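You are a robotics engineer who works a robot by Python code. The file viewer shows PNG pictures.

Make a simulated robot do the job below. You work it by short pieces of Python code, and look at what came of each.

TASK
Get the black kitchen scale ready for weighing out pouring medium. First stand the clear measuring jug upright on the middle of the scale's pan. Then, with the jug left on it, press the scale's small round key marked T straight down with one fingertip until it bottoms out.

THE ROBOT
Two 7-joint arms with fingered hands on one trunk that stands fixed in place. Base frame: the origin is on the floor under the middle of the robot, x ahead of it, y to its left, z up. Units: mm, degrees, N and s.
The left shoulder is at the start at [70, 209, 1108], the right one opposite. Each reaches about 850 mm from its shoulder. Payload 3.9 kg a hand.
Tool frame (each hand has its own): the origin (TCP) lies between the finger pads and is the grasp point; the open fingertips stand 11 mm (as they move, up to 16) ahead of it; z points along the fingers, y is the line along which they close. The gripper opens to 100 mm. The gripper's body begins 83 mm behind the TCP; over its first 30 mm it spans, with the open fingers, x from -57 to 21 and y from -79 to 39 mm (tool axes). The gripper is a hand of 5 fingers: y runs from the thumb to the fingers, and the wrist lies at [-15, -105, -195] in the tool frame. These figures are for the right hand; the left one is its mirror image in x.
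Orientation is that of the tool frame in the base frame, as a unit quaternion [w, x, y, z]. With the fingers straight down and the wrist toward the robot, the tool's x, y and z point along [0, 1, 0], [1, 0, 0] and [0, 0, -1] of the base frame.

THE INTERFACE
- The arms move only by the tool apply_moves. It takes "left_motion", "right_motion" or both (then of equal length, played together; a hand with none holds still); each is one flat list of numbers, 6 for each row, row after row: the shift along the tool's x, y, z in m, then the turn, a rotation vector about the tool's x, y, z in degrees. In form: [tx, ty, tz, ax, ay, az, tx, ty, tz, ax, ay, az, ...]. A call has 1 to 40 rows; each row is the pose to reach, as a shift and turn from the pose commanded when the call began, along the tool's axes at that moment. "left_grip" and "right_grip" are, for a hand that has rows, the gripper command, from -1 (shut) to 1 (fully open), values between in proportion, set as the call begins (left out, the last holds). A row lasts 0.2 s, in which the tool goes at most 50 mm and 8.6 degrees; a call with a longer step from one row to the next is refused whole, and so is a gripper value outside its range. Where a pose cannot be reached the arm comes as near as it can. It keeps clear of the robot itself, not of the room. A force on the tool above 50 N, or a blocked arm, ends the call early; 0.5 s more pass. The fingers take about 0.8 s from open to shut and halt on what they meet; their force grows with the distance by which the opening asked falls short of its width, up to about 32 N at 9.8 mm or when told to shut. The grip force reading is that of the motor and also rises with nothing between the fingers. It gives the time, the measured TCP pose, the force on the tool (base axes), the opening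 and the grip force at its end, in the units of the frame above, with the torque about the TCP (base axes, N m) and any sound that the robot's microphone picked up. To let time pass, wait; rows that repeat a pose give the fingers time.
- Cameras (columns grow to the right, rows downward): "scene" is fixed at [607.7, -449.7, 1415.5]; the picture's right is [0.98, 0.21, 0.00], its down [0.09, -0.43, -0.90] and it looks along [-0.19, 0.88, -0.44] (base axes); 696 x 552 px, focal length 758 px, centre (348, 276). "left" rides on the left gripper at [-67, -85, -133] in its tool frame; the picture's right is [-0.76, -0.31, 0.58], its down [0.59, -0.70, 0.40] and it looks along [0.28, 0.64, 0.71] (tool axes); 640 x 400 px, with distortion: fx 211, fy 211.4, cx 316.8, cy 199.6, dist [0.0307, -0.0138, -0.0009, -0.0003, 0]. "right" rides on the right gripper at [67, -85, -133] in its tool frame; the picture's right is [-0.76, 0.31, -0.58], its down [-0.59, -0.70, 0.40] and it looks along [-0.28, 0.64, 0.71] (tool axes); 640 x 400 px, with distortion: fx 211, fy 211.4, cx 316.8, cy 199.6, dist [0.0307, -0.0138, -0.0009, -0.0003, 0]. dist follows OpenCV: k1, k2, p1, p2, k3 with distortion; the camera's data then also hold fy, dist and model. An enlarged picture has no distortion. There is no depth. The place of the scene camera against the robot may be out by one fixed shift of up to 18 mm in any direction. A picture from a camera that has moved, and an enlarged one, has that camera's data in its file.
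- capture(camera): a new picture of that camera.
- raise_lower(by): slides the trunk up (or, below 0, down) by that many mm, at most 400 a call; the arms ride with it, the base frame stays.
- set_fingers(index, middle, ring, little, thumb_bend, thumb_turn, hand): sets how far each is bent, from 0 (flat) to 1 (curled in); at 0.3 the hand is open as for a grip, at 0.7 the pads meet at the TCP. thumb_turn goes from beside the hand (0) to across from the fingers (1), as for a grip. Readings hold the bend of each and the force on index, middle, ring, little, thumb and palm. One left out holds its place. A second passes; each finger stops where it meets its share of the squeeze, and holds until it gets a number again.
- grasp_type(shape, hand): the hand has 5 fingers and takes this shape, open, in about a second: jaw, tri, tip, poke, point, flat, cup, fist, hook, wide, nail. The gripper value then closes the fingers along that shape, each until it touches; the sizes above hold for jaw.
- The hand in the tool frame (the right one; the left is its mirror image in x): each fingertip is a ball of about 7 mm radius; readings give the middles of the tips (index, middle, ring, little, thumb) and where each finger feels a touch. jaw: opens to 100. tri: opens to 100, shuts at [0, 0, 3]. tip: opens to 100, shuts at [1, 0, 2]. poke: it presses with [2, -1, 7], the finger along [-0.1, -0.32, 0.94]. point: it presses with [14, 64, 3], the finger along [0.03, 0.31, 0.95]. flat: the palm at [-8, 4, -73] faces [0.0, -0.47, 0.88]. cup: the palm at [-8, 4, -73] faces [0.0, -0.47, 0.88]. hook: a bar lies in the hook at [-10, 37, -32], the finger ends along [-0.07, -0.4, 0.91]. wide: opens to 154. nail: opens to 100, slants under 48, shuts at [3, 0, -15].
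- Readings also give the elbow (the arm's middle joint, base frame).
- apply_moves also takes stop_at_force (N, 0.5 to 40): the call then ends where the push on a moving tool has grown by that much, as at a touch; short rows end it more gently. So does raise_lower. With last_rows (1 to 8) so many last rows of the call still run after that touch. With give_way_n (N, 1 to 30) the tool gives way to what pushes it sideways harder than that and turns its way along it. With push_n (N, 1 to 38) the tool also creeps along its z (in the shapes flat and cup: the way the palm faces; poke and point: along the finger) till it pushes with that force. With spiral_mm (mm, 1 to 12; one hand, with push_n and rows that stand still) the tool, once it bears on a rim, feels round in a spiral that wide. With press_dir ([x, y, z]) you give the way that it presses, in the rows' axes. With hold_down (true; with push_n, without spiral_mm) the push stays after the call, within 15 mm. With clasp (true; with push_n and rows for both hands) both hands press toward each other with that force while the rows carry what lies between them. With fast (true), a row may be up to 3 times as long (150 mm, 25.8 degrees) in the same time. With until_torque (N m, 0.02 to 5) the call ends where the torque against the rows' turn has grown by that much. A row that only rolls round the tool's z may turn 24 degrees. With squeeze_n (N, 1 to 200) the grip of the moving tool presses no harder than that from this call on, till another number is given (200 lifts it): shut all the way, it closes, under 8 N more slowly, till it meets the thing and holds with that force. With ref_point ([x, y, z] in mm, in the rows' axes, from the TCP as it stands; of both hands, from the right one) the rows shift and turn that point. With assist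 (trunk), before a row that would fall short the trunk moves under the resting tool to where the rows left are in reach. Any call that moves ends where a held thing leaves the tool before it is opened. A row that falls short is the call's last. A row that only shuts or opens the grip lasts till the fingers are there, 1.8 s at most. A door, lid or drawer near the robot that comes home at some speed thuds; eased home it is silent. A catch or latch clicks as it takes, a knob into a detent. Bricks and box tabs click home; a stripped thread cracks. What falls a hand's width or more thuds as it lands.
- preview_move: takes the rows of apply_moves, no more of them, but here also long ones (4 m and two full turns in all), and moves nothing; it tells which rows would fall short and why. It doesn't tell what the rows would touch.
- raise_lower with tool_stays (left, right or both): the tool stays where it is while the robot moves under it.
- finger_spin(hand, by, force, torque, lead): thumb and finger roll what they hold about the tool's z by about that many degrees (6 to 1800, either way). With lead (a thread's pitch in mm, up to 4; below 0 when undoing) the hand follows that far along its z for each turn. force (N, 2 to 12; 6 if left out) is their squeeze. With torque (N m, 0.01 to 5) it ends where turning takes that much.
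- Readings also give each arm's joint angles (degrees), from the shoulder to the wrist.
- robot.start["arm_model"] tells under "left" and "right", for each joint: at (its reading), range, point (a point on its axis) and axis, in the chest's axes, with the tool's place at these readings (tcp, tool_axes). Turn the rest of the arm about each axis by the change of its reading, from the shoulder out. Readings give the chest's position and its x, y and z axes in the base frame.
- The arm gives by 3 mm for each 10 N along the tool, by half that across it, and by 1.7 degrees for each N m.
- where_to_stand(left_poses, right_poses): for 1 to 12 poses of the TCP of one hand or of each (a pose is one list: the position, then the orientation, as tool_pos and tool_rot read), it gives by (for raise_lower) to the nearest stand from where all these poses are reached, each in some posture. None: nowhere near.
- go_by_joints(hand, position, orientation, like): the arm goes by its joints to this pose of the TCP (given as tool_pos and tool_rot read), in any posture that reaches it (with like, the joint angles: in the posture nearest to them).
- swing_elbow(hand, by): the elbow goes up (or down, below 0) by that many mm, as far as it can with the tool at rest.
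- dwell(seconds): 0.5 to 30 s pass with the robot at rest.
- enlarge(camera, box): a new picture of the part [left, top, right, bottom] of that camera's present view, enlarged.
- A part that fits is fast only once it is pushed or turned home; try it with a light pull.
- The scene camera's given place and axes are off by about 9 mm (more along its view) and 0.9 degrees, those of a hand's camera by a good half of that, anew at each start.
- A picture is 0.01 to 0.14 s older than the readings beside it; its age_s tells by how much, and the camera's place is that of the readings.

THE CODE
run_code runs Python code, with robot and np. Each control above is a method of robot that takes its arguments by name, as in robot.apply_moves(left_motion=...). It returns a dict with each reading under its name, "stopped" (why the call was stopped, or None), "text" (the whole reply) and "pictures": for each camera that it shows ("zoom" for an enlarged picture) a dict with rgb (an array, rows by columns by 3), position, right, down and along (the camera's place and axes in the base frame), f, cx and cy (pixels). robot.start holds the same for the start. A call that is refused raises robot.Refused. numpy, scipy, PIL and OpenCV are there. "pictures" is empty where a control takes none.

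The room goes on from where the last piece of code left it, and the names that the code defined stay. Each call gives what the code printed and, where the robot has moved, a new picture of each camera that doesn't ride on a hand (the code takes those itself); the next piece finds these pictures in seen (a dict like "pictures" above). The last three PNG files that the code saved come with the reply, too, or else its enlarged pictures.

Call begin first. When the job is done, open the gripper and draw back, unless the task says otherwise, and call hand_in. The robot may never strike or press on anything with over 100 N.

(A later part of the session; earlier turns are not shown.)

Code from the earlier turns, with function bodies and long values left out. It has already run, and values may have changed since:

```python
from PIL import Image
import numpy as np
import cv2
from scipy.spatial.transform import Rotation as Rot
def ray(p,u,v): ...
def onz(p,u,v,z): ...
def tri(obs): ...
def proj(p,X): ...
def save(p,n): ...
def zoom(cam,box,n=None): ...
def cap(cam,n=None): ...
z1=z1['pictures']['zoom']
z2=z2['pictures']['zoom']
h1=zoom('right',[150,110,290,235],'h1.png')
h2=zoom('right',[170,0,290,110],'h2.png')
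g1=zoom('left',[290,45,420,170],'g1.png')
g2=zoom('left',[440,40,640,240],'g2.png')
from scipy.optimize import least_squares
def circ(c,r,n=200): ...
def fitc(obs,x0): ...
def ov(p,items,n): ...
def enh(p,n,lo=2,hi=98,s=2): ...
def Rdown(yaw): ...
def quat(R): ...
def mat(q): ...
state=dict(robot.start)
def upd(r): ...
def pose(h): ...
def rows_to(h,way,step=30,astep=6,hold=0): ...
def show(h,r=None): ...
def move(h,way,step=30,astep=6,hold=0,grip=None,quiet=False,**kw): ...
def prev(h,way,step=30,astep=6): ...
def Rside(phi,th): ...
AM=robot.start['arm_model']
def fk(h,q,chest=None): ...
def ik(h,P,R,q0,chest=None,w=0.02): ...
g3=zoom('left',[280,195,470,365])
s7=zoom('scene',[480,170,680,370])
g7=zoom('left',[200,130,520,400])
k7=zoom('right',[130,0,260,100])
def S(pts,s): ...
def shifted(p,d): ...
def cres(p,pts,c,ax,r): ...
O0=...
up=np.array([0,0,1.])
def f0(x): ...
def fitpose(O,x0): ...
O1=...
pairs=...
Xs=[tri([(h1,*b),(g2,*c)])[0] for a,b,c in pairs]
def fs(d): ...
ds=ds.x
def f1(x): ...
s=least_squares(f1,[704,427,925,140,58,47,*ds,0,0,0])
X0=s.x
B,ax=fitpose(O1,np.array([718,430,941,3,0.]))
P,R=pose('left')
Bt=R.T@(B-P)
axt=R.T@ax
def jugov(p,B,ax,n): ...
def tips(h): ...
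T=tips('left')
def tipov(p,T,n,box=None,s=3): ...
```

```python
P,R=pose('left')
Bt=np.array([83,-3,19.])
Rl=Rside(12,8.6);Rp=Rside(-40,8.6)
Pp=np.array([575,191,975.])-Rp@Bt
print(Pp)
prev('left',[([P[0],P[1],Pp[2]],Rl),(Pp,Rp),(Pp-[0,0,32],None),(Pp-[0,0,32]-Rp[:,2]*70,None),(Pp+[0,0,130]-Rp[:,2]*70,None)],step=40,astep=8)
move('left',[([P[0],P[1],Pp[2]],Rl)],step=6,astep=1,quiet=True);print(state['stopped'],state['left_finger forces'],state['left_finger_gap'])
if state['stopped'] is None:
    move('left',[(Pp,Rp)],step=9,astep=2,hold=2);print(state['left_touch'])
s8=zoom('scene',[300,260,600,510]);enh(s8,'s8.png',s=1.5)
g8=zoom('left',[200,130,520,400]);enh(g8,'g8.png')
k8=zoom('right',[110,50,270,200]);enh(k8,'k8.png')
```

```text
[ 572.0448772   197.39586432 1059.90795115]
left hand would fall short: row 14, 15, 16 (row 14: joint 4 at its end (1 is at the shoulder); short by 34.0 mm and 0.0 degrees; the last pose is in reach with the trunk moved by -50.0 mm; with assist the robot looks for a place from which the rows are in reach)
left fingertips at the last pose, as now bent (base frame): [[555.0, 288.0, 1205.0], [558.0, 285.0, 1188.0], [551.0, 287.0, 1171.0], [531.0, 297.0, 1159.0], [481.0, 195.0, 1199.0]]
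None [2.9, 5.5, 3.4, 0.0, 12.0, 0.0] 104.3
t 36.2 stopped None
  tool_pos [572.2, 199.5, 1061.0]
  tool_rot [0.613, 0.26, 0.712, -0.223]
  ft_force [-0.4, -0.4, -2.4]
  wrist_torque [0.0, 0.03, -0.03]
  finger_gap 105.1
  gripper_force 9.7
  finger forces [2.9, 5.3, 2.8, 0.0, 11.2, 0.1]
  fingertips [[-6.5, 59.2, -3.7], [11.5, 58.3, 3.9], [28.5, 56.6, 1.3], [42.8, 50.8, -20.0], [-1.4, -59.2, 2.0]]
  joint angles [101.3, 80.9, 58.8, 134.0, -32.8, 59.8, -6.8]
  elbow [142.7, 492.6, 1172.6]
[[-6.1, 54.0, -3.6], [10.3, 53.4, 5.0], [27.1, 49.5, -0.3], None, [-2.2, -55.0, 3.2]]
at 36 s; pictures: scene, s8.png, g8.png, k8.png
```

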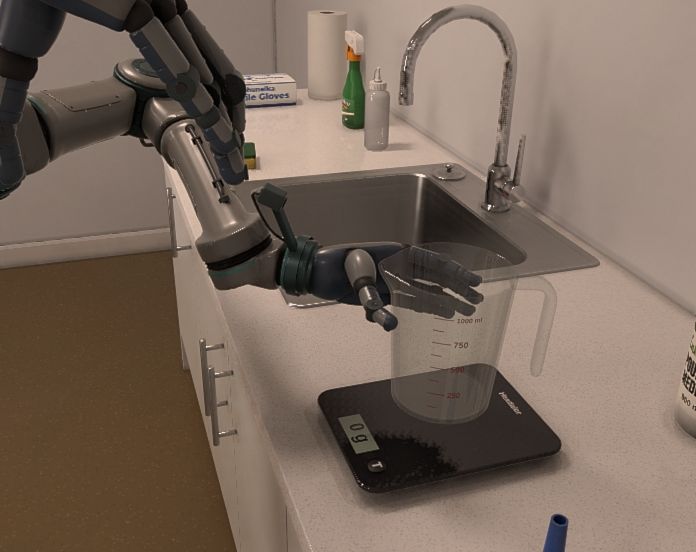

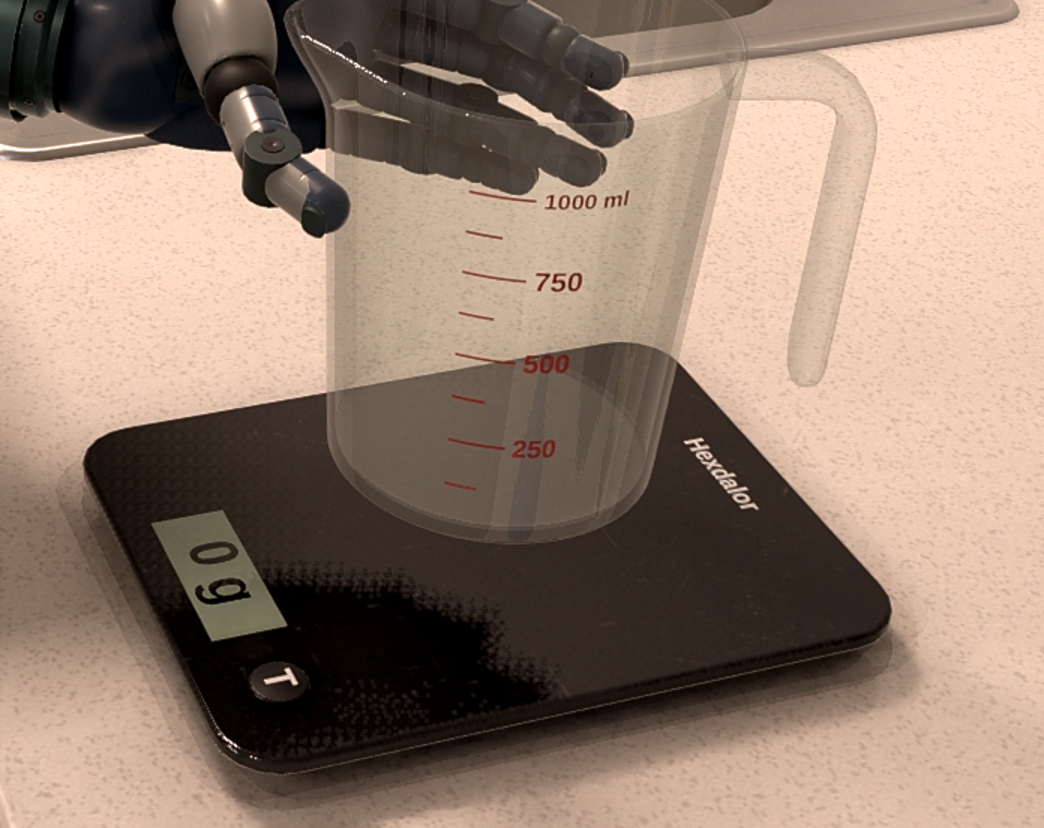

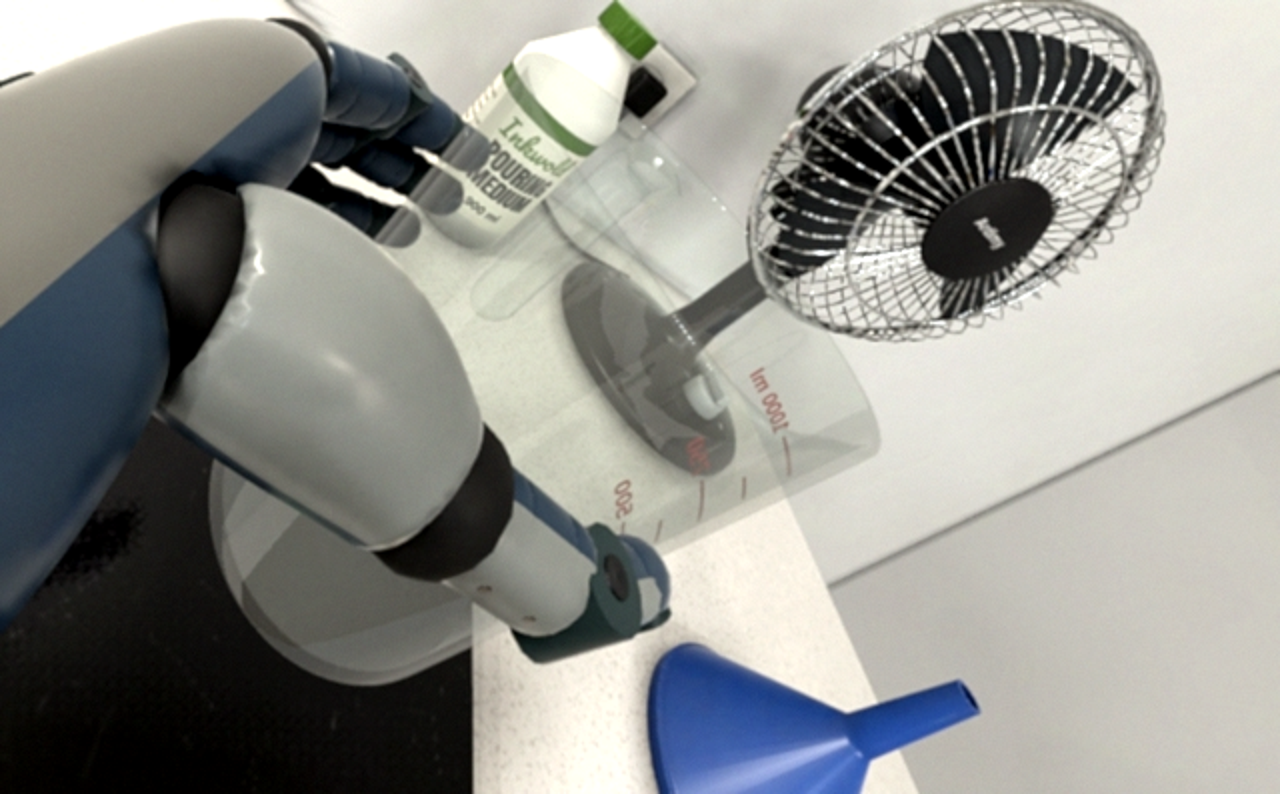

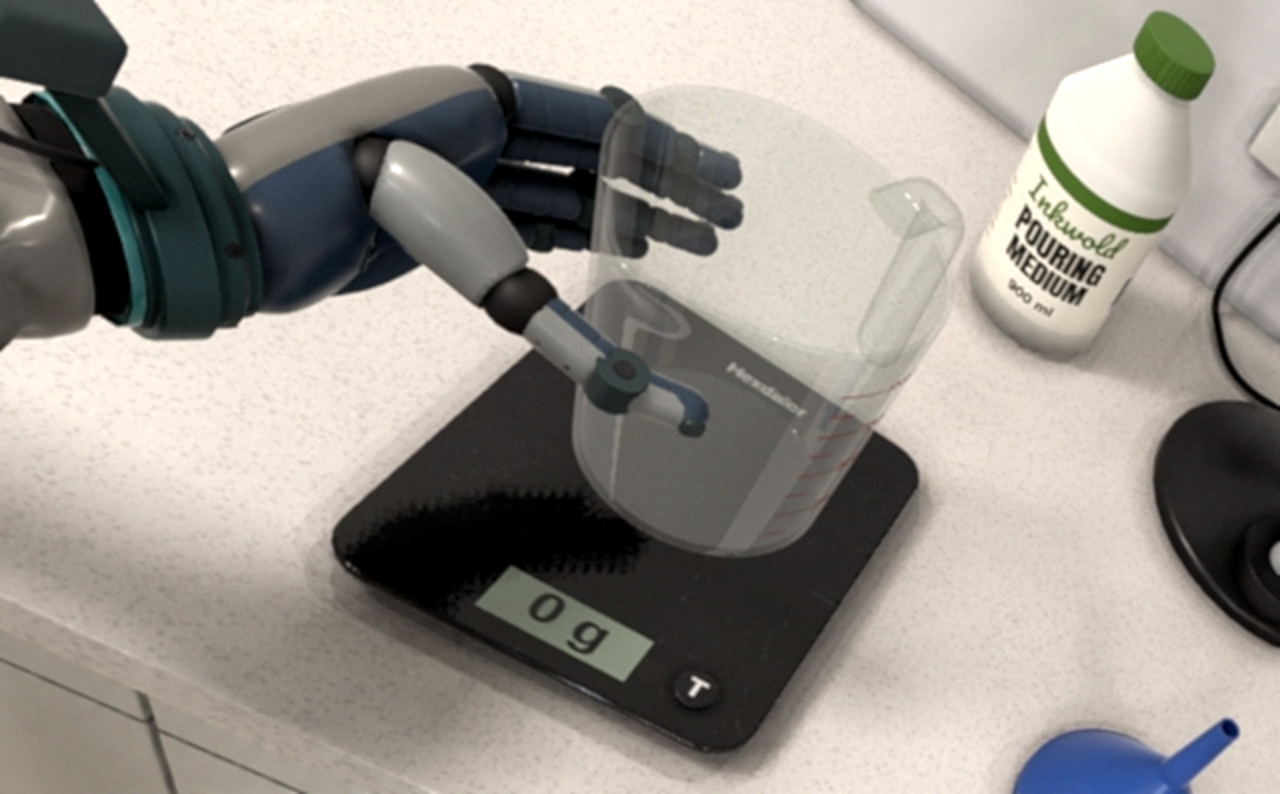

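```python
# scale features: lcd tl, tr, bl, hex
def calshift(p,uv,X,w=0.05):
    f=lambda d: np.r_[np.concatenate([(proj(shifted(p,d),x)[0]-u)*np.linalg.norm(x-p['position'])/p['f'] for x,u in zip(X,uv)]),w*d]
    s=least_squares(f,np.zeros(3));print(np.round(s.x,1),np.round(s.fun,1));return s.x
d_s=calshift(s8,S([(222,510),(287,626),(152,522),(722,474)],1.5),Xs,0.15)
d_r=calshift(k8,S([(510,566),(654,643),(475,605),(766,389)],2),Xs,0.15)
s8c=shifted(s8,d_s);k8c=shifted(k8,d_r)
def outline(p,edges):
    L=[]
    for e in edges:
        a,b=[onz(p,u,v,946)[:2] for u,v in e];L.append((a,b))
    C=[]
    for i in range(4):
        (a,b),(c,d)=L[i],L[(i+1)%4];t=np.linalg.solve(np.stack([b-a,c-d],1),c-a);C.append(a+t[0]*(b-a))
    C=np.array(C);print(np.round(C,1),'centre',C.mean(0),'sides',[round(np.linalg.norm(C[i]-C[i-1]),1) for i in range(4)]);return C
C1=outline(s8c,[S(e,1.5) for e in [[(130,426),(600,344)],[(680,363),(875,580)],[(860,636),(310,760)],[(215,715),(92,480)]]])
C2=outline(k8c,[S(e,2) for e in [[(350,508),(530,350)],[(660,297),(900,450)],[(912,495),(755,722)],[(680,738),(360,568)]]])
def fitbase(obs,x0):
    f=lambda x: np.concatenate([cres(p,pts,x,up,X0[5]) for p,pts in obs])
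    s=least_squares(f,x0);print(np.round(s.x,1),np.round(s.fun,1));return s.x
Bn=fitbase([(s8c,S([(328,440),(350,487),(420,528),(520,545),(600,530),(645,490)],1.5)),(k8c,S([(572,435),(595,490),(660,540),(730,557),(790,545)],2))],np.array([575,191,975.]))
print('T',tri([(s8c,280/1.5,678/1.5),(k8c,699/2,686/2)]))
X0[6:9]=d_s;X0[9:12]=d_r
fitpose([('s',s8,S([(745,45),(735,85),(640,115),(500,123),(715,5)],1.5),S([(328,440),(350,487),(420,528),(520,545),(600,530),(645,490)],1.5)),('r',k8,S([(606,130),(640,95),(700,86),(790,110),(870,165),(955,280),(900,355),(800,350)],2),S([(572,435),(595,490),(660,540),(730,557),(790,545)],2))],np.array([575,191,975.,0,0]))
```

```text
[8.7 4.7 2.1] [ 0.3  0.3  0.1 -0.2 -0.1  1.  -0.2 -1.1  1.3  0.7  0.3]
[0.5 5.9 0.4] [ 0.4  0.1 -0.2 -0.6 -0.4  0.1  0.2  0.3  0.1  0.9  0.1]
[[623.  309.3]
 [703.5 168. ]
 [525.1  66.2]
 [440.  208.2]] centre [572.89825335 187.92939704] sides [np.float64(209.1), np.float64(162.7), np.float64(205.4), np.float64(165.6)]
[[619.2 308.9]
 [701.1 169.3]
 [519.9  68.9]
 [443.6 209.7]] centre [570.94736947 189.19889404] sides [np.float64(201.7), np.float64(161.9), np.float64(207.2), np.float64(160.1)]
[577.1 184.8 978.6] [ 0.5 -0.  -0.6  0.1  0.8 -0.1  0.8 -0.4 -0.4 -0.1  0.6]
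T (array([528.11204513, 102.88368738, 949.37974362]), [0.4, 0.4])
base [576.3 183.7 979.2] tilt deg [1.92 0.29] rms 0.93
at 36 s; pictures: none, as the robot has not moved
```

```python
P,R=pose('left')
Bnow=np.array([576.5,184.2,978.7])
dR=Rot.from_rotvec([0,-np.radians(1.0),0]).as_matrix()
Pn=np.array([576,190.5,957.])+dR@(P-Bnow);Rn=dR@R
move('left',[(Pn,Rn)],step=4,astep=1,hold=2,quiet=True);print(state['left_tool_pos'],state['left_ft_force'])
P,R=pose('left')
move('left',[(P-[0,0,18],None)],step=1.0,stop_at_force=2.5)
r=upd(robot.dwell(seconds=1.0)); print(r.get('left_mean force'))
s9=zoom('scene',[300,230,600,510],'s9.png')
k9=zoom('right',[110,50,270,200],'k9.png')
```

```text
[568.7, 203.7, 1037.4] [0.2, -0.2, -1.7]
t 41.6 stopped stopped in row 16 (left hand): the force on the tool changed by as much as was asked; the commanded pose now lies on the row's line, as far along as the tool got
  tool_pos [569.0, 203.2, 1025.5]
  tool_rot [0.619, 0.263, 0.706, -0.221]
  ft_force [-0.7, 0.9, 1.1]
  wrist_torque [0.05, -0.07, 0.05]
  finger_gap 105.1
  gripper_force 10.4
  finger forces [2.7, 5.3, 3.2, 0.0, 11.2, 0.0]
  fingertips [[-7.4, 58.2, -2.6], [10.7, 59.1, 3.8], [27.4, 55.7, 1.6], [42.8, 50.8, -20.0], [-1.4, -59.2, 2.0]]
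  joint angles [96.9, 79.2, 55.9, 131.0, -43.7, 61.5, 0.6]
  elbow [151.7, 487.1, 1165.0]
[-0.05, 0.23, 0.6]
at 43 s; pictures: scene, s9.png, k9.png
```

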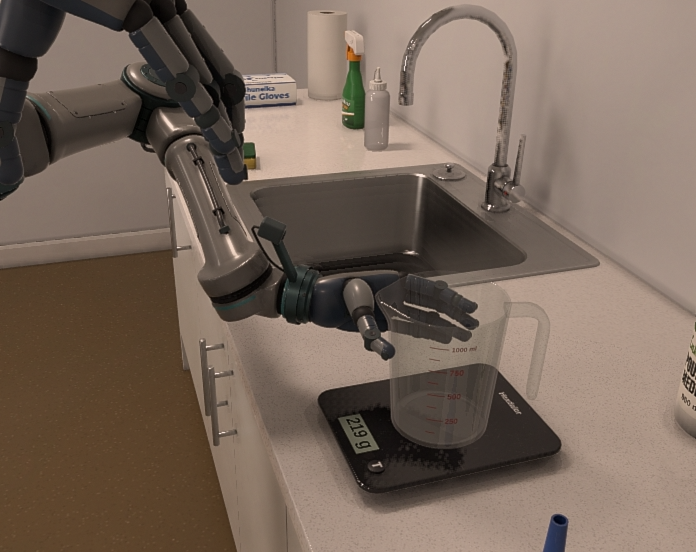

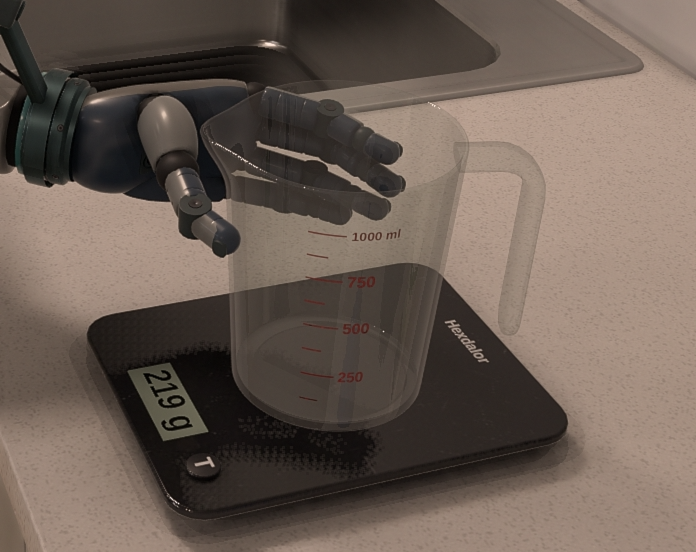

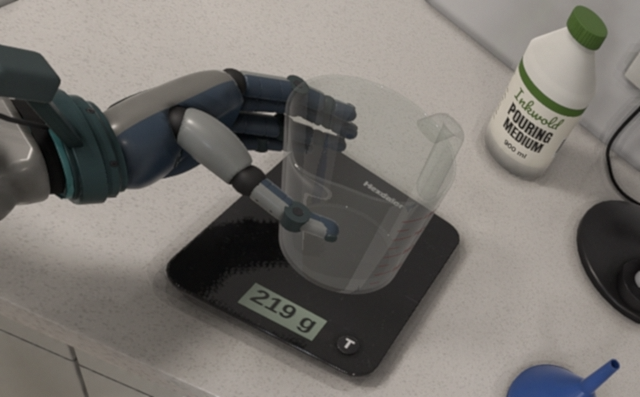

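```python
r=upd(robot.apply_moves(left_motion=[0.]*6*4,left_grip=-1,squeeze_n=3)); print(state['left_finger forces'],state['left_finger_gap'])
r=upd(robot.apply_moves(left_motion=[0.]*6*4,left_grip=0.55)); print(state['left_finger forces'],state['left_finger_gap'])
r=upd(robot.apply_moves(left_motion=[0.]*6*4,left_grip=1.0)); show('left')
P,R=pose('left')
way=[(P-R[:,2]*60+[0,0,5],None),(P-R[:,2]*75+[15,25,90],None),([540,330,1170],None)]
prev('left',way,step=15)
s10=zoom('scene',[300,230,600,510],'s9.png')
k10=zoom('right',[110,50,270,200],'k9.png')
```

```text
[0.2, 2.8, 0.7, 0.0, 3.2, 0.1] 107.7
[0.1, 0.1, 0.1, 0.0, 0.0, 0.0] 117.8
t 46.8 stopped None
  tool_pos [569.0, 203.1, 1025.7]
  tool_rot [0.619, 0.263, 0.706, -0.222]
  ft_force [-0.8, 0.2, -0.2]
  wrist_torque [0.0, 0.0, -0.01]
  finger_gap 153.3
  gripper_force 0.0
  finger forces [0.1, 0.0, 0.0, 0.0, 0.0, 0.0]
  fingertips [[-6.5, 82.5, -20.2], [11.5, 83.2, -16.0], [27.0, 83.9, -19.1], [46.5, 75.6, -43.0], [0.1, -84.7, -14.0]]
  joint angles [96.9, 79.2, 55.9, 131.1, -43.6, 61.4, 0.6]
  elbow [151.7, 487.1, 1165.0]
every row is in reach
left fingertips at the last pose, as now bent (base frame): [[579.0, 405.0, 1180.0], [582.0, 406.0, 1162.0], [578.0, 409.0, 1147.0], [552.0, 420.0, 1130.0], [475.0, 274.0, 1171.0]]
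at 47 s; pictures: scene, s9.png, k9.png
```

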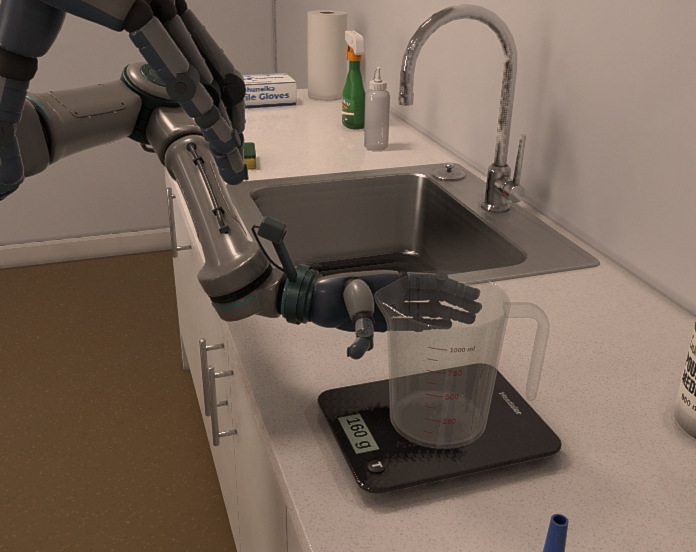

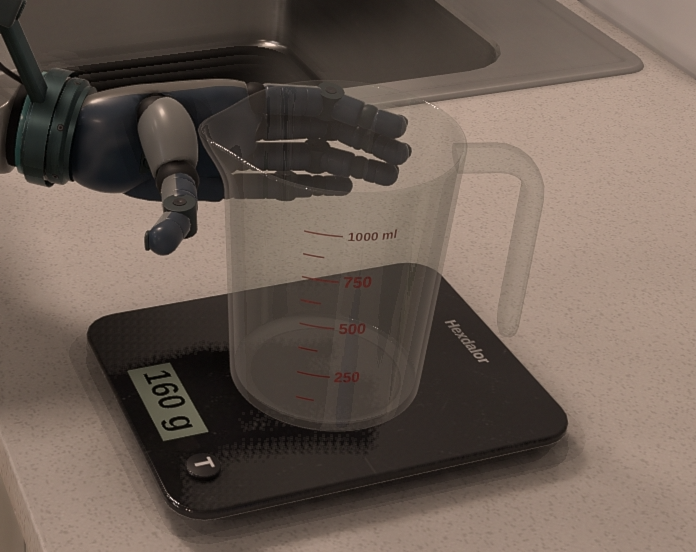

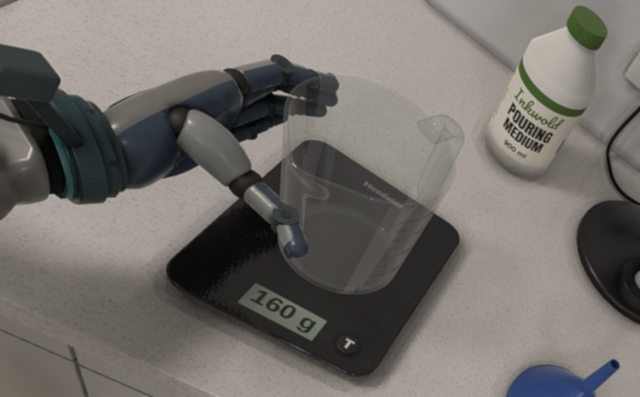

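```python
move('left',way,step=12)
s11=zoom('scene',[300,260,600,510]);enh(s11,'s11.png',s=1.5)
k11=zoom('right',[120,70,260,200]);enh(k11,'k11.png')
l11=cap('left','left.png')
```

```text
t 51.2 stopped None
  tool_pos [541.6, 330.1, 1170.3]
  tool_rot [0.619, 0.263, 0.706, -0.222]
  ft_force [0.5, 0.2, 0.1]
  wrist_torque [0.02, 0.0, 0.0]
  finger_gap 153.3
  gripper_force 0.1
  finger forces [0.1, 0.0, 0.1, 0.1, 0.1, 0.0]
  fingertips [[-6.5, 82.5, -20.2], [11.5, 83.2, -16.0], [26.8, 83.5, -20.8], [46.5, 75.6, -43.0], [0.1, -84.7, -14.0]]
  joint angles [97.5, 108.7, 84.9, 133.5, 14.6, 27.3, -33.4]
  elbow [9.2, 489.8, 1162.4]
at 51 s; pictures: scene, s11.png, k11.png, left.png
```

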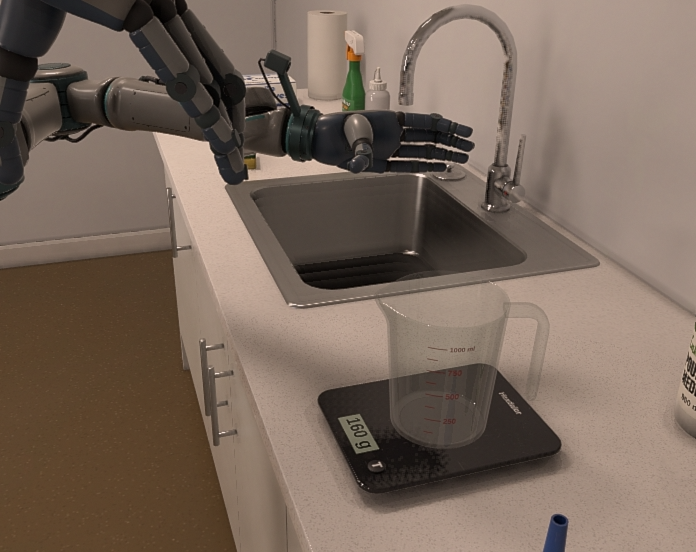

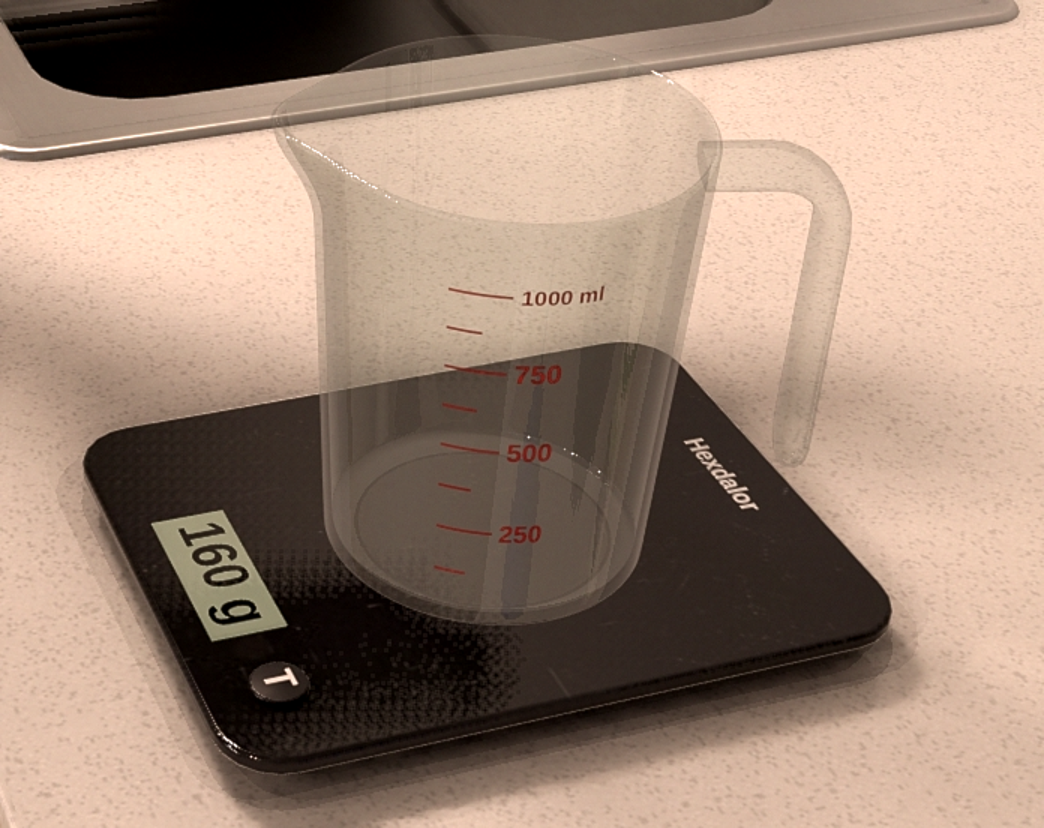

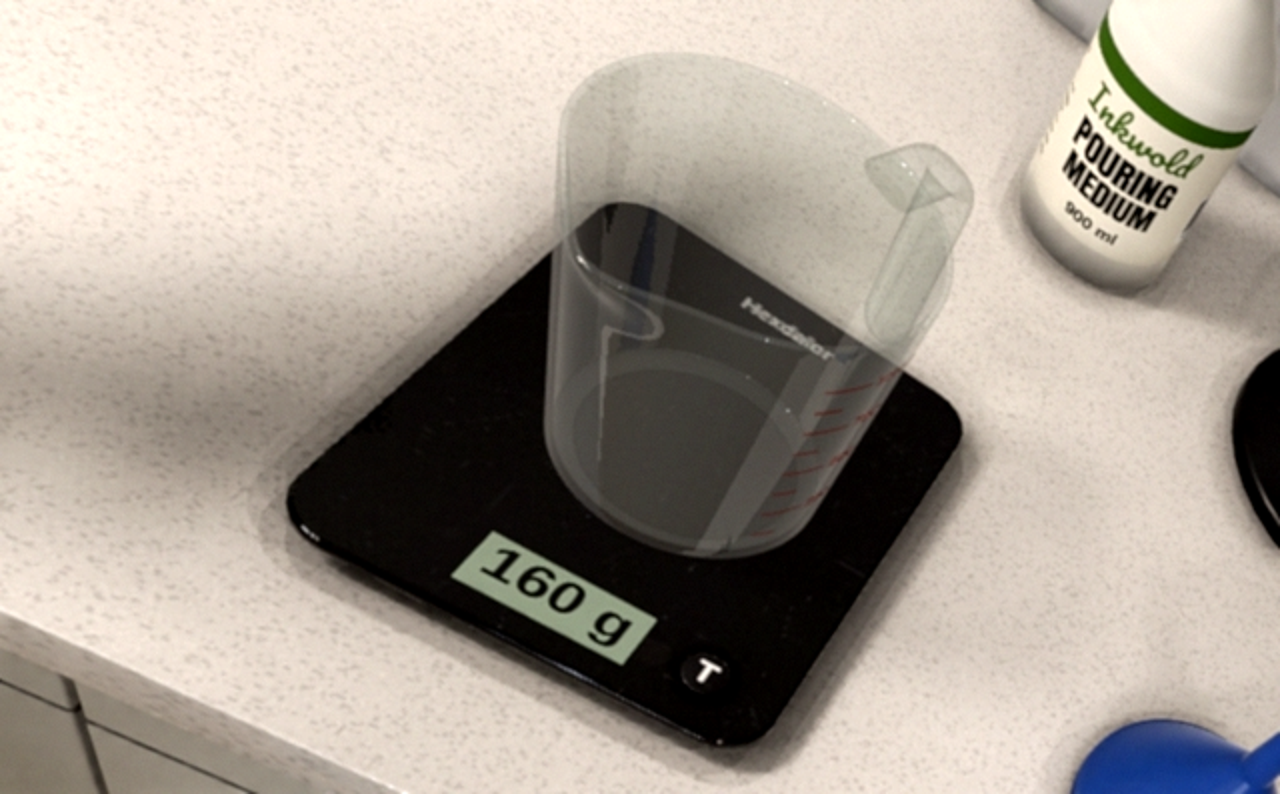

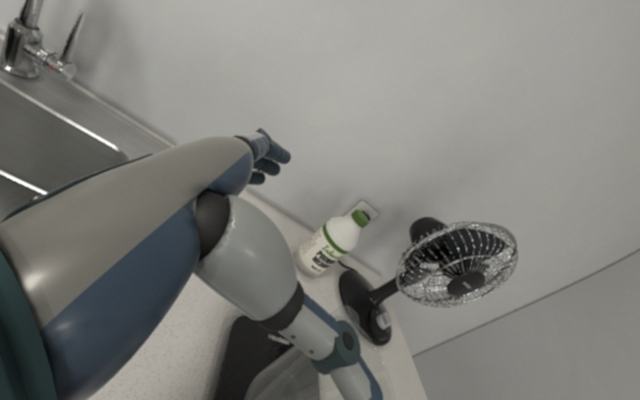

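```python
s11c=shifted(s11,d_s)
d_r=calshift(k11,S([(492,531),(657,619),(452,577),(787,328)],2),Xs,0.15);k11c=shifted(k11,d_r)
Bn=fitbase([(s11c,S([(325,520),(345,567),(410,608),(510,626),(590,612),(636,575)],1.5)),(k11c,S([(545,425),(570,485),(640,537),(720,558),(790,540)],2))],np.array([575,191,946.]))
print('ring',[np.round(onz(s11c,u/1.5,v/1.5,946),1) for u,v in [(355,523),(611,543)]])
r=upd(robot.grasp_type(shape='point',hand='right'));show('right');print(state['right_bend'])
sA=zoom('scene',[0,0,300,240],'sA.png');rA=cap('right','right.png')
```

```text
[0.2 5.8 0.6] [ 0.5  0.3  0.1 -0.2 -0.5 -0.3 -0.1  0.1  0.   0.9  0.1]
[576.9 189.6 945.7] [ 1.1  0.7 -0.3 -0.2  0.7  0.6  0.9 -0.5 -1.3  0.2  0.4]
ring [array([537.4, 181.9, 946. ]), array([615.1, 188.1, 946. ])]
t 52.8 stopped None
  tool_pos [421.2, -110.1, 1290.9]
  tool_rot [0.0, 0.559, 0.829, 0.0]
  ft_force [0.6, 1.2, 0.6]
  wrist_torque [0.0, 0.01, 0.0]
  finger_gap 0.0
  gripper_force 0.1
  finger forces [0.1, 0.1, 0.0, 0.0, 0.0, 0.1]
  fingertips [[13.7, 65.1, -5.0], [-9.8, -17.1, -37.1], [-24.0, -21.2, -47.4], [-36.0, -17.1, -45.6], [19.3, 32.4, -24.9]]
  joint angles [157.6, 52.4, 70.3, 109.8, 89.5, 95.2, -173.3]
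  elbow [154.3, -418.5, 1352.4]
[0.23, 0.95, 0.98, 0.94, 0.94, 0.56]
at 53 s; pictures: scene, sA.png, right.png
```

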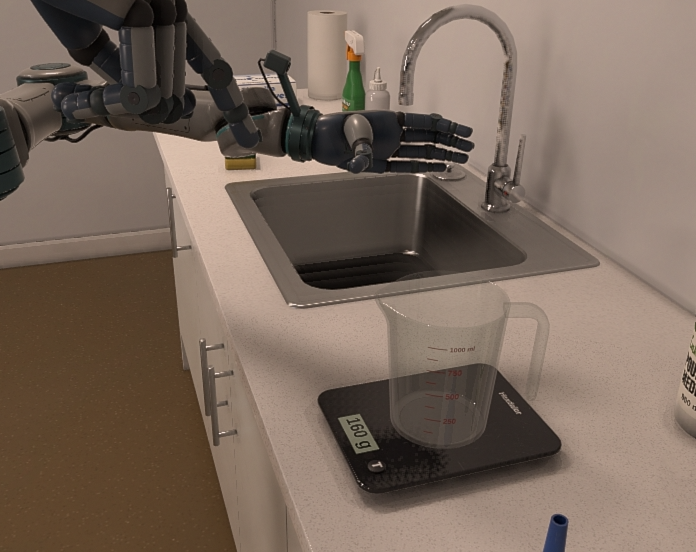

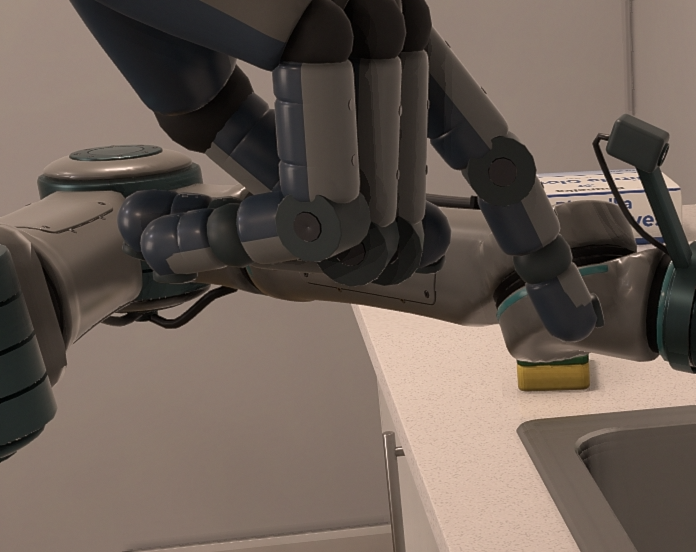

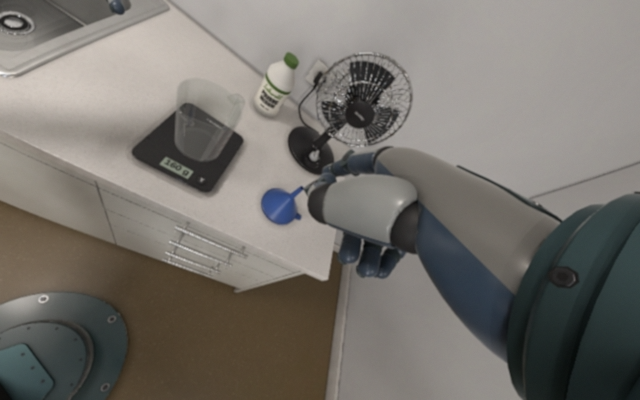

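```python
fdir=np.array([0.03,0.31,0.95]);fdir/=np.linalg.norm(fdir)
def Rpoint(yaw):
    R=Rdown(yaw);a=R@fdir;b=np.array([0,0,-1.]);v=np.cross(a,b)
    return Rot.from_rotvec(v/np.linalg.norm(v)*np.arccos(a@b)).as_matrix()@R
tipc=np.array([13.7,65.1,-5.0]);K=np.array([528,103,949.5])
rgr=np.array(AM['right']['range']);qr=np.array(state['right_joint angles'])
for yaw in [20,35,50,65]:
    R=Rpoint(yaw)
    for hgt in [170,7]:
        q,e=ik('right',K+[0,0,hgt]-R@tipc,R,qr);pts=fk('right',q)[2];print(yaw,hgt,np.round(q),round(e,1),np.round(pts[3]),np.round(pts[5]))
R=Rpoint(40)
prev('right',[(K+[-30,-30,190]-R@tipc,R),(K+[0,0,60]-R@tipc,None),(K-R@tipc,None)])
prev('left',[([450,350,1170],Rside(-60,40))])
```

```text
20 170 [ 134.   14.   70.   90.   91.   87. -157.] 0.0 [ 285. -254. 1363.] [ 439.   47. 1354.]
20 7 [ 118.   14.   65.  100.   76.   72. -138.] 0.0 [ 330. -256. 1295.] [ 439.   47. 1191.]
35 170 [ 129.   18.   74.   91.   90.   86. -172.] 4.1 [ 295. -273. 1345.] [ 453.   26. 1352.]
35 7 [ 116.   18.   65.   99.   80.   68. -156.] 0.0 [ 330. -273. 1287.] [ 456.   26. 1191.]
50 170 [ 131.   23.   72.  100.   90.   75. -172.] 55.1 [ 287. -295. 1346.] [ 430.   11. 1331.]
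50 7 [ 120.   18.   60.   98.   90.   59. -172.] 10.2 [ 324. -274. 1299.] [ 469.   11. 1188.]
65 170 [ 134.   24.   67.  107.   90.   63. -172.] 106.6 [ 277. -302. 1355.] [ 410.    5. 1306.]
65 7 [ 125.   17.   54.  105.   90.   47. -172.] 58.5 [ 313. -271. 1319.] [ 446.    3. 1171.]
right hand would fall short: row 1, 2, 3, 4, 5, 6, 7, 8, 9 (row 1: joint 7 at its end (1 is at the shoulder); short by 27.0 mm and 4.0 degrees; another posture of the arm reaches the last pose; with assist the robot looks for a place from which the rows are in reach)
right fingertips at the last pose, as now bent (base frame): [[529.0, 104.0, 950.0], [490.0, 42.0, 1007.0], [499.0, 31.0, 1018.0], [509.0, 24.0, 1016.0], [505.0, 91.0, 980.0]]
every row is in reach
left fingertips at the last pose, as now bent (base frame): [[514.0, 401.0, 1187.0], [512.0, 409.0, 1172.0], [505.0, 421.0, 1162.0], [483.0, 443.0, 1161.0], [370.0, 317.0, 1179.0]]
at 53 s; pictures: scene
```

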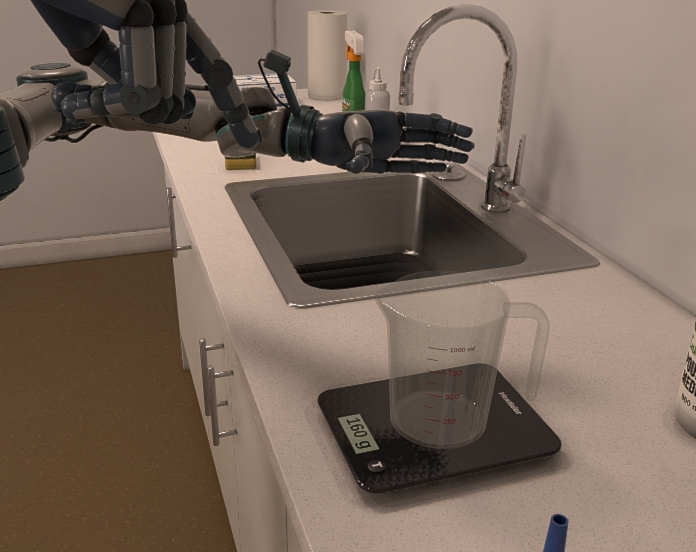

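```python
move('left',[([450,350,1170],Rside(-60,40))],step=15,astep=4,quiet=True);print(state['stopped'],state['left_tool_pos'],state['left_elbow'])
R1=Rpoint(12);Rk=Rpoint(26)
way=[(K+[-40,-110,270]-R1@tipc,R1),(K+[-20,-45,130]-Rpoint(20)@tipc,Rpoint(20)),(K+[-3,-6,60]-Rk@tipc,Rk)]
r=prev('right',way+[(K-Rk@tipc,None)],step=20)
if 'every row' in r['text']:
    move('right',way,step=18,astep=4)
l12=cap('left','left.png');r12=cap('right','right.png')
```

```text
None [449.7, 350.2, 1170.6] [-54.0, 465.1, 1228.2]
every row is in reach
right fingertips at the last pose, as now bent (base frame): [[525.0, 102.0, 951.0], [477.0, 53.0, 1015.0], [482.0, 41.0, 1022.0], [490.0, 33.0, 1026.0], [501.0, 95.0, 979.0]]
t 59.8 stopped None
  tool_pos [474.9, 57.3, 1026.1]
  tool_rot [-0.072, 0.524, 0.837, -0.143]
  ft_force [-0.5, 0.3, 0.4]
  wrist_torque [0.02, -0.02, 0.01]
  finger_gap 0.0
  gripper_force 0.1
  finger forces [0.0, 0.0, 0.1, 0.0, 0.0, 0.0]
  fingertips [[14.8, 61.9, -4.4], [-10.5, -18.8, -45.3], [-22.3, -21.5, -51.0], [-34.1, -19.3, -54.7], [18.8, 30.7, -24.1]]
  joint angles [123.0, 17.8, 66.9, 99.4, 83.0, 75.0, -150.6]
  elbow [311.5, -270.6, 1318.0]
at 60 s; pictures: scene, left.png, right.png
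```

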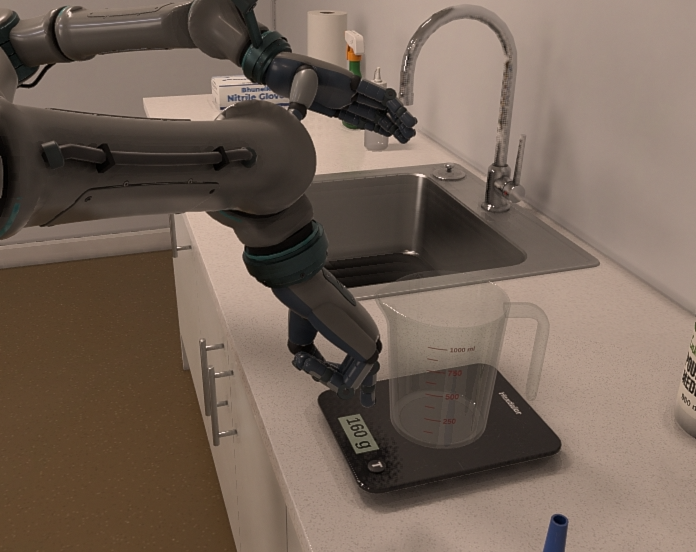

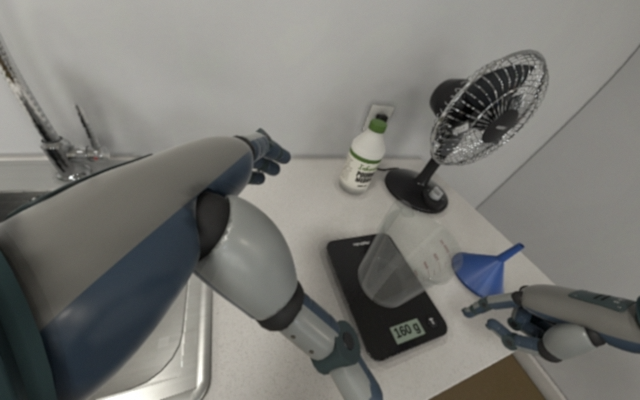

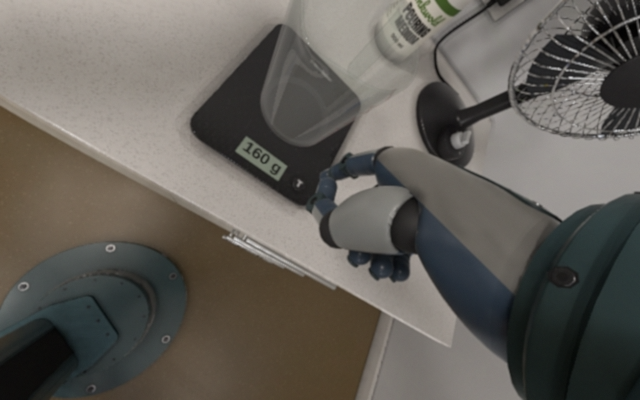

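```python
def tipto(X,R=None):
    P0,R0=pose('right');R=R0 if R is None else R
    return np.array(X)-R@np.array(state['right_fingertips'][0]),R
move('right',[tipto(K+[0,0,22],Rk)],step=8,hold=1,stop_at_force=3)
T=tips('right');print(np.round(T,1))
sB=zoom('scene',[315,395,435,495]);lB=zoom('left',[385,280,495,350]);rB=zoom('right',[265,135,375,215])
def mark(p,X,n):
    im=np.clip(p['rgb'].astype(float)*1.5,0,255).astype(np.uint8)
    for x,r in X:
        u,v=proj(p,x)[0];rr=r*p['f']/((x-p['position'])@p['along']);cv2.circle(im,(int(round(u)),int(round(v))),int(round(rr)),(255,0,0),1);print(n,round(u,1),round(v,1),round(rr,1))
    Image.fromarray(im).save(n)
mark(shifted(sB,d_s),[(T[0],7),(K,1)],'a.png');mark(lB,[(T[0],7),(K,1)],'b.png');mark(rB,[(T[0],7),(K,1)],'c.png')
```

```text
t 61.9 stopped None
  tool_pos [480.2, 63.8, 987.7]
  tool_rot [-0.067, 0.524, 0.837, -0.14]
  ft_force [0.0, 0.2, -0.4]
  wrist_torque [0.02, 0.04, 0.01]
  finger_gap 0.0
  gripper_force 0.1
  finger forces [0.0, 0.0, 0.1, 0.0, 0.0, 0.1]
  fingertips [[14.8, 61.9, -4.4], [-10.5, -18.8, -45.3], [-22.3, -21.5, -51.0], [-34.1, -19.3, -54.7], [18.8, 30.7, -24.1]]
  joint angles [119.3, 16.0, 64.8, 99.3, 79.6, 70.7, -146.3]
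  elbow [323.2, -260.9, 1300.9]
[[ 528.   103.2  972.5]
 [ 480.4   54.1 1036.9]
 [ 484.8   43.3 1043.6]
 [ 492.8   34.3 1046.8]
 [ 504.5   97.2 1000.6]]
a.png 362.3 272.0 42.2
a.png 359.8 382.2 5.9
b.png 334.1 195.8 23.6
b.png 289.8 221.6 3.2
c.png 348.2 210.8 36.8
c.png 292.0 237.7 4.8
at 62 s; pictures: scene, a.png, b.png, c.png
```

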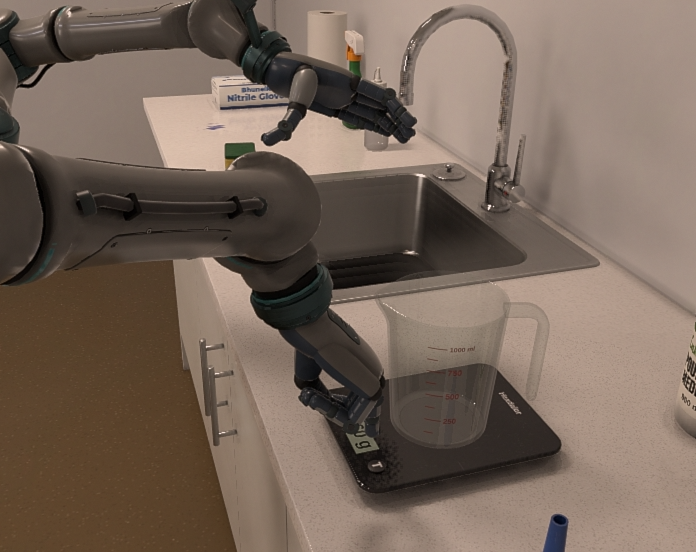

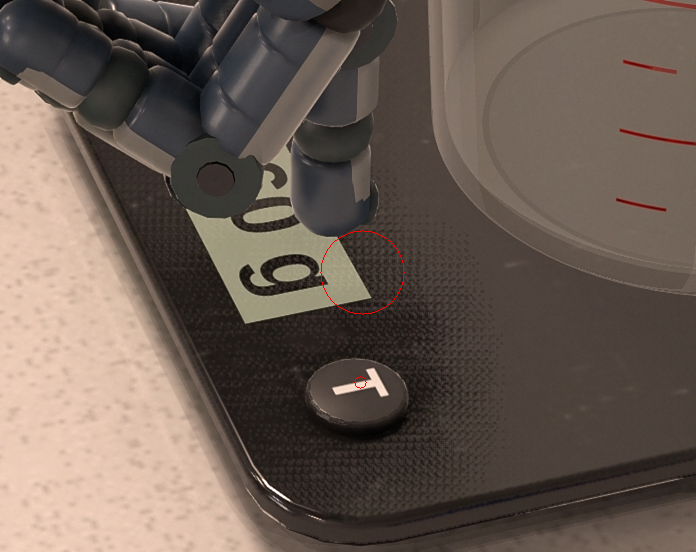

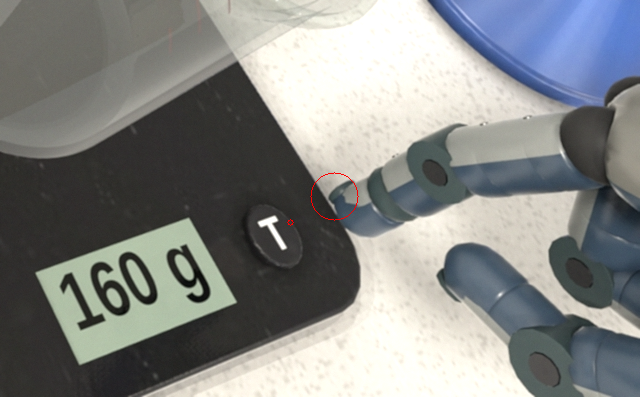

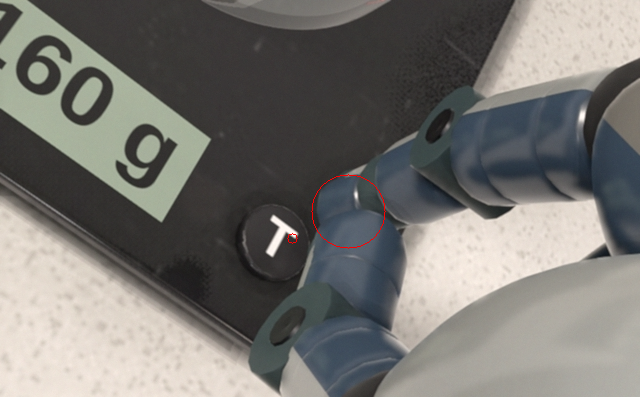

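```python
def pin(p,uv,X):
    # shift camera sideways so that X lands on uv
    o,d=ray(p,*uv); w=X-o; return shifted(p,w-d*(w@d))
Kt=tri([(lB,275,234),(rB,277,240)]);print('key by hand cams',Kt)
Kt=Kt[0]
cams=[pin(sB,(357,391),Kt),pin(lB,(275,234),Kt),pin(rB,(277,240),Kt)]
uv=[(333,197),(358,211),(348,208)]
for idx in [(0,1),(0,2),(1,2),(0,1,2)]:
    X,e=tri([(cams[i],*uv[i]) for i in idx]);print(idx,np.round(X-Kt,1),e)
print('tip by kinematics',T[0]-Kt)
print(np.round(cams[0]['position']-sB['position'],1))
Image.fromarray(np.clip(lB['rgb'][130:320,230:500]*1.4,0,255).astype(np.uint8)).resize((1080,760),Image.BICUBIC).save('b.png')
```

```text
key by hand cams (array([527.02117296, 103.99364159, 943.20690256]), [1.0, 1.0])
(0, 1) [-5.3  0.1 39.6] [0.6, 0.6]
(0, 2) [-5.5  0.7 38.7] [0.9, 0.9]
(1, 2) [-6.3  0.2 39.4] [0.5, 0.5]
(0, 1, 2) [-5.7  0.3 39.2] [1.0, 0.4, 0.9]
tip by kinematics [ 0.96210343 -0.74774383 29.30133495]
[8.7 2.1 0.8]
at 62 s; pictures: b.png
```

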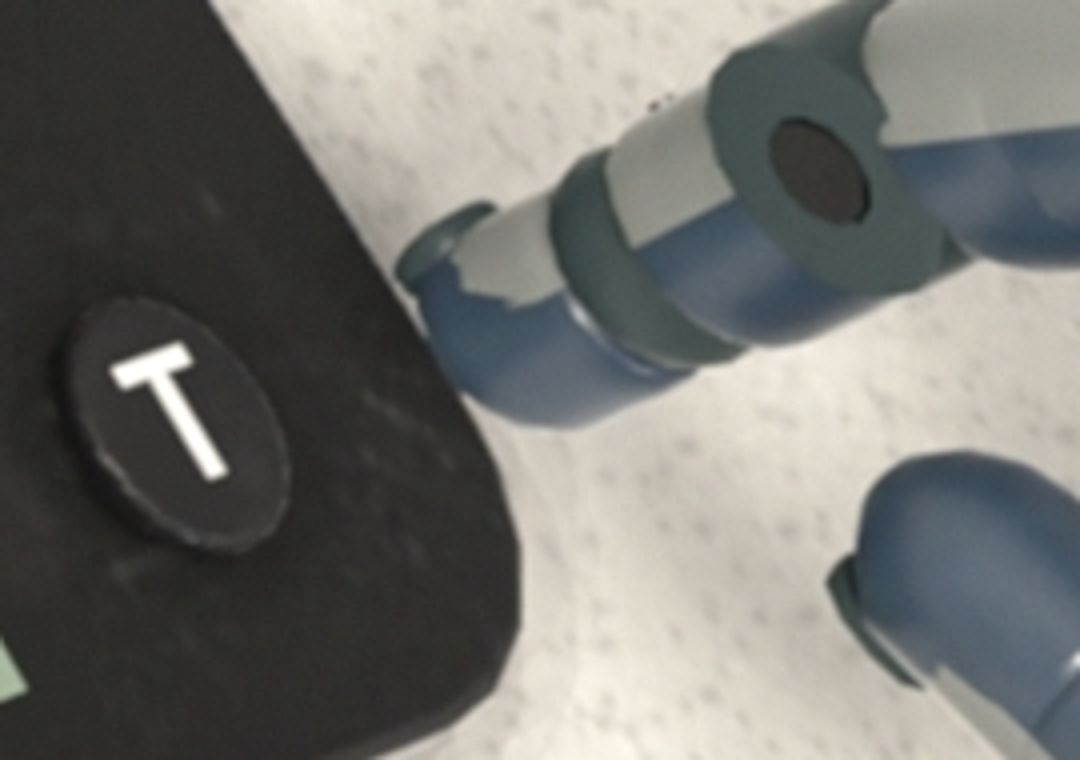

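```python
P,R=pose('right')
move('right',[(P+[5.7,-0.3,-8],None),(P+[5.7,-0.3,-24],None)],step=4,hold=1,stop_at_force=2.5)
T=tips('right');print(np.round(T[0],1))
sC=zoom('scene',[325,410,425,490]);lC=zoom('left',[405,295,475,345]);rC=zoom('right',[275,150,355,205])
for p,n in [(sC,'a.png'),(lC,'b.png'),(rC,'c.png')]:
    Image.fromarray(np.clip(p['rgb']*1.6,0,255).astype(np.uint8)).save(n)
```

```text
t 63.6 stopped None
  tool_pos [484.9, 62.6, 963.5]
  tool_rot [-0.068, 0.524, 0.837, -0.139]
  ft_force [0.5, -0.3, -0.1]
  wrist_torque [-0.03, -0.02, -0.01]
  finger_gap 0.0
  gripper_force 0.1
  finger forces [0.0, 0.0, 0.0, 0.0, 0.0, 0.0]
  fingertips [[14.8, 61.9, -4.4], [-10.5, -18.8, -45.3], [-22.3, -21.5, -51.0], [-34.1, -19.3, -54.7], [18.8, 30.7, -24.1]]
  joint angles [116.8, 15.3, 63.3, 98.6, 77.8, 68.3, -144.7]
  elbow [329.9, -258.0, 1288.3]
[532.7 102.1 948.4]
at 64 s; pictures: scene, a.png, b.png, c.png
```

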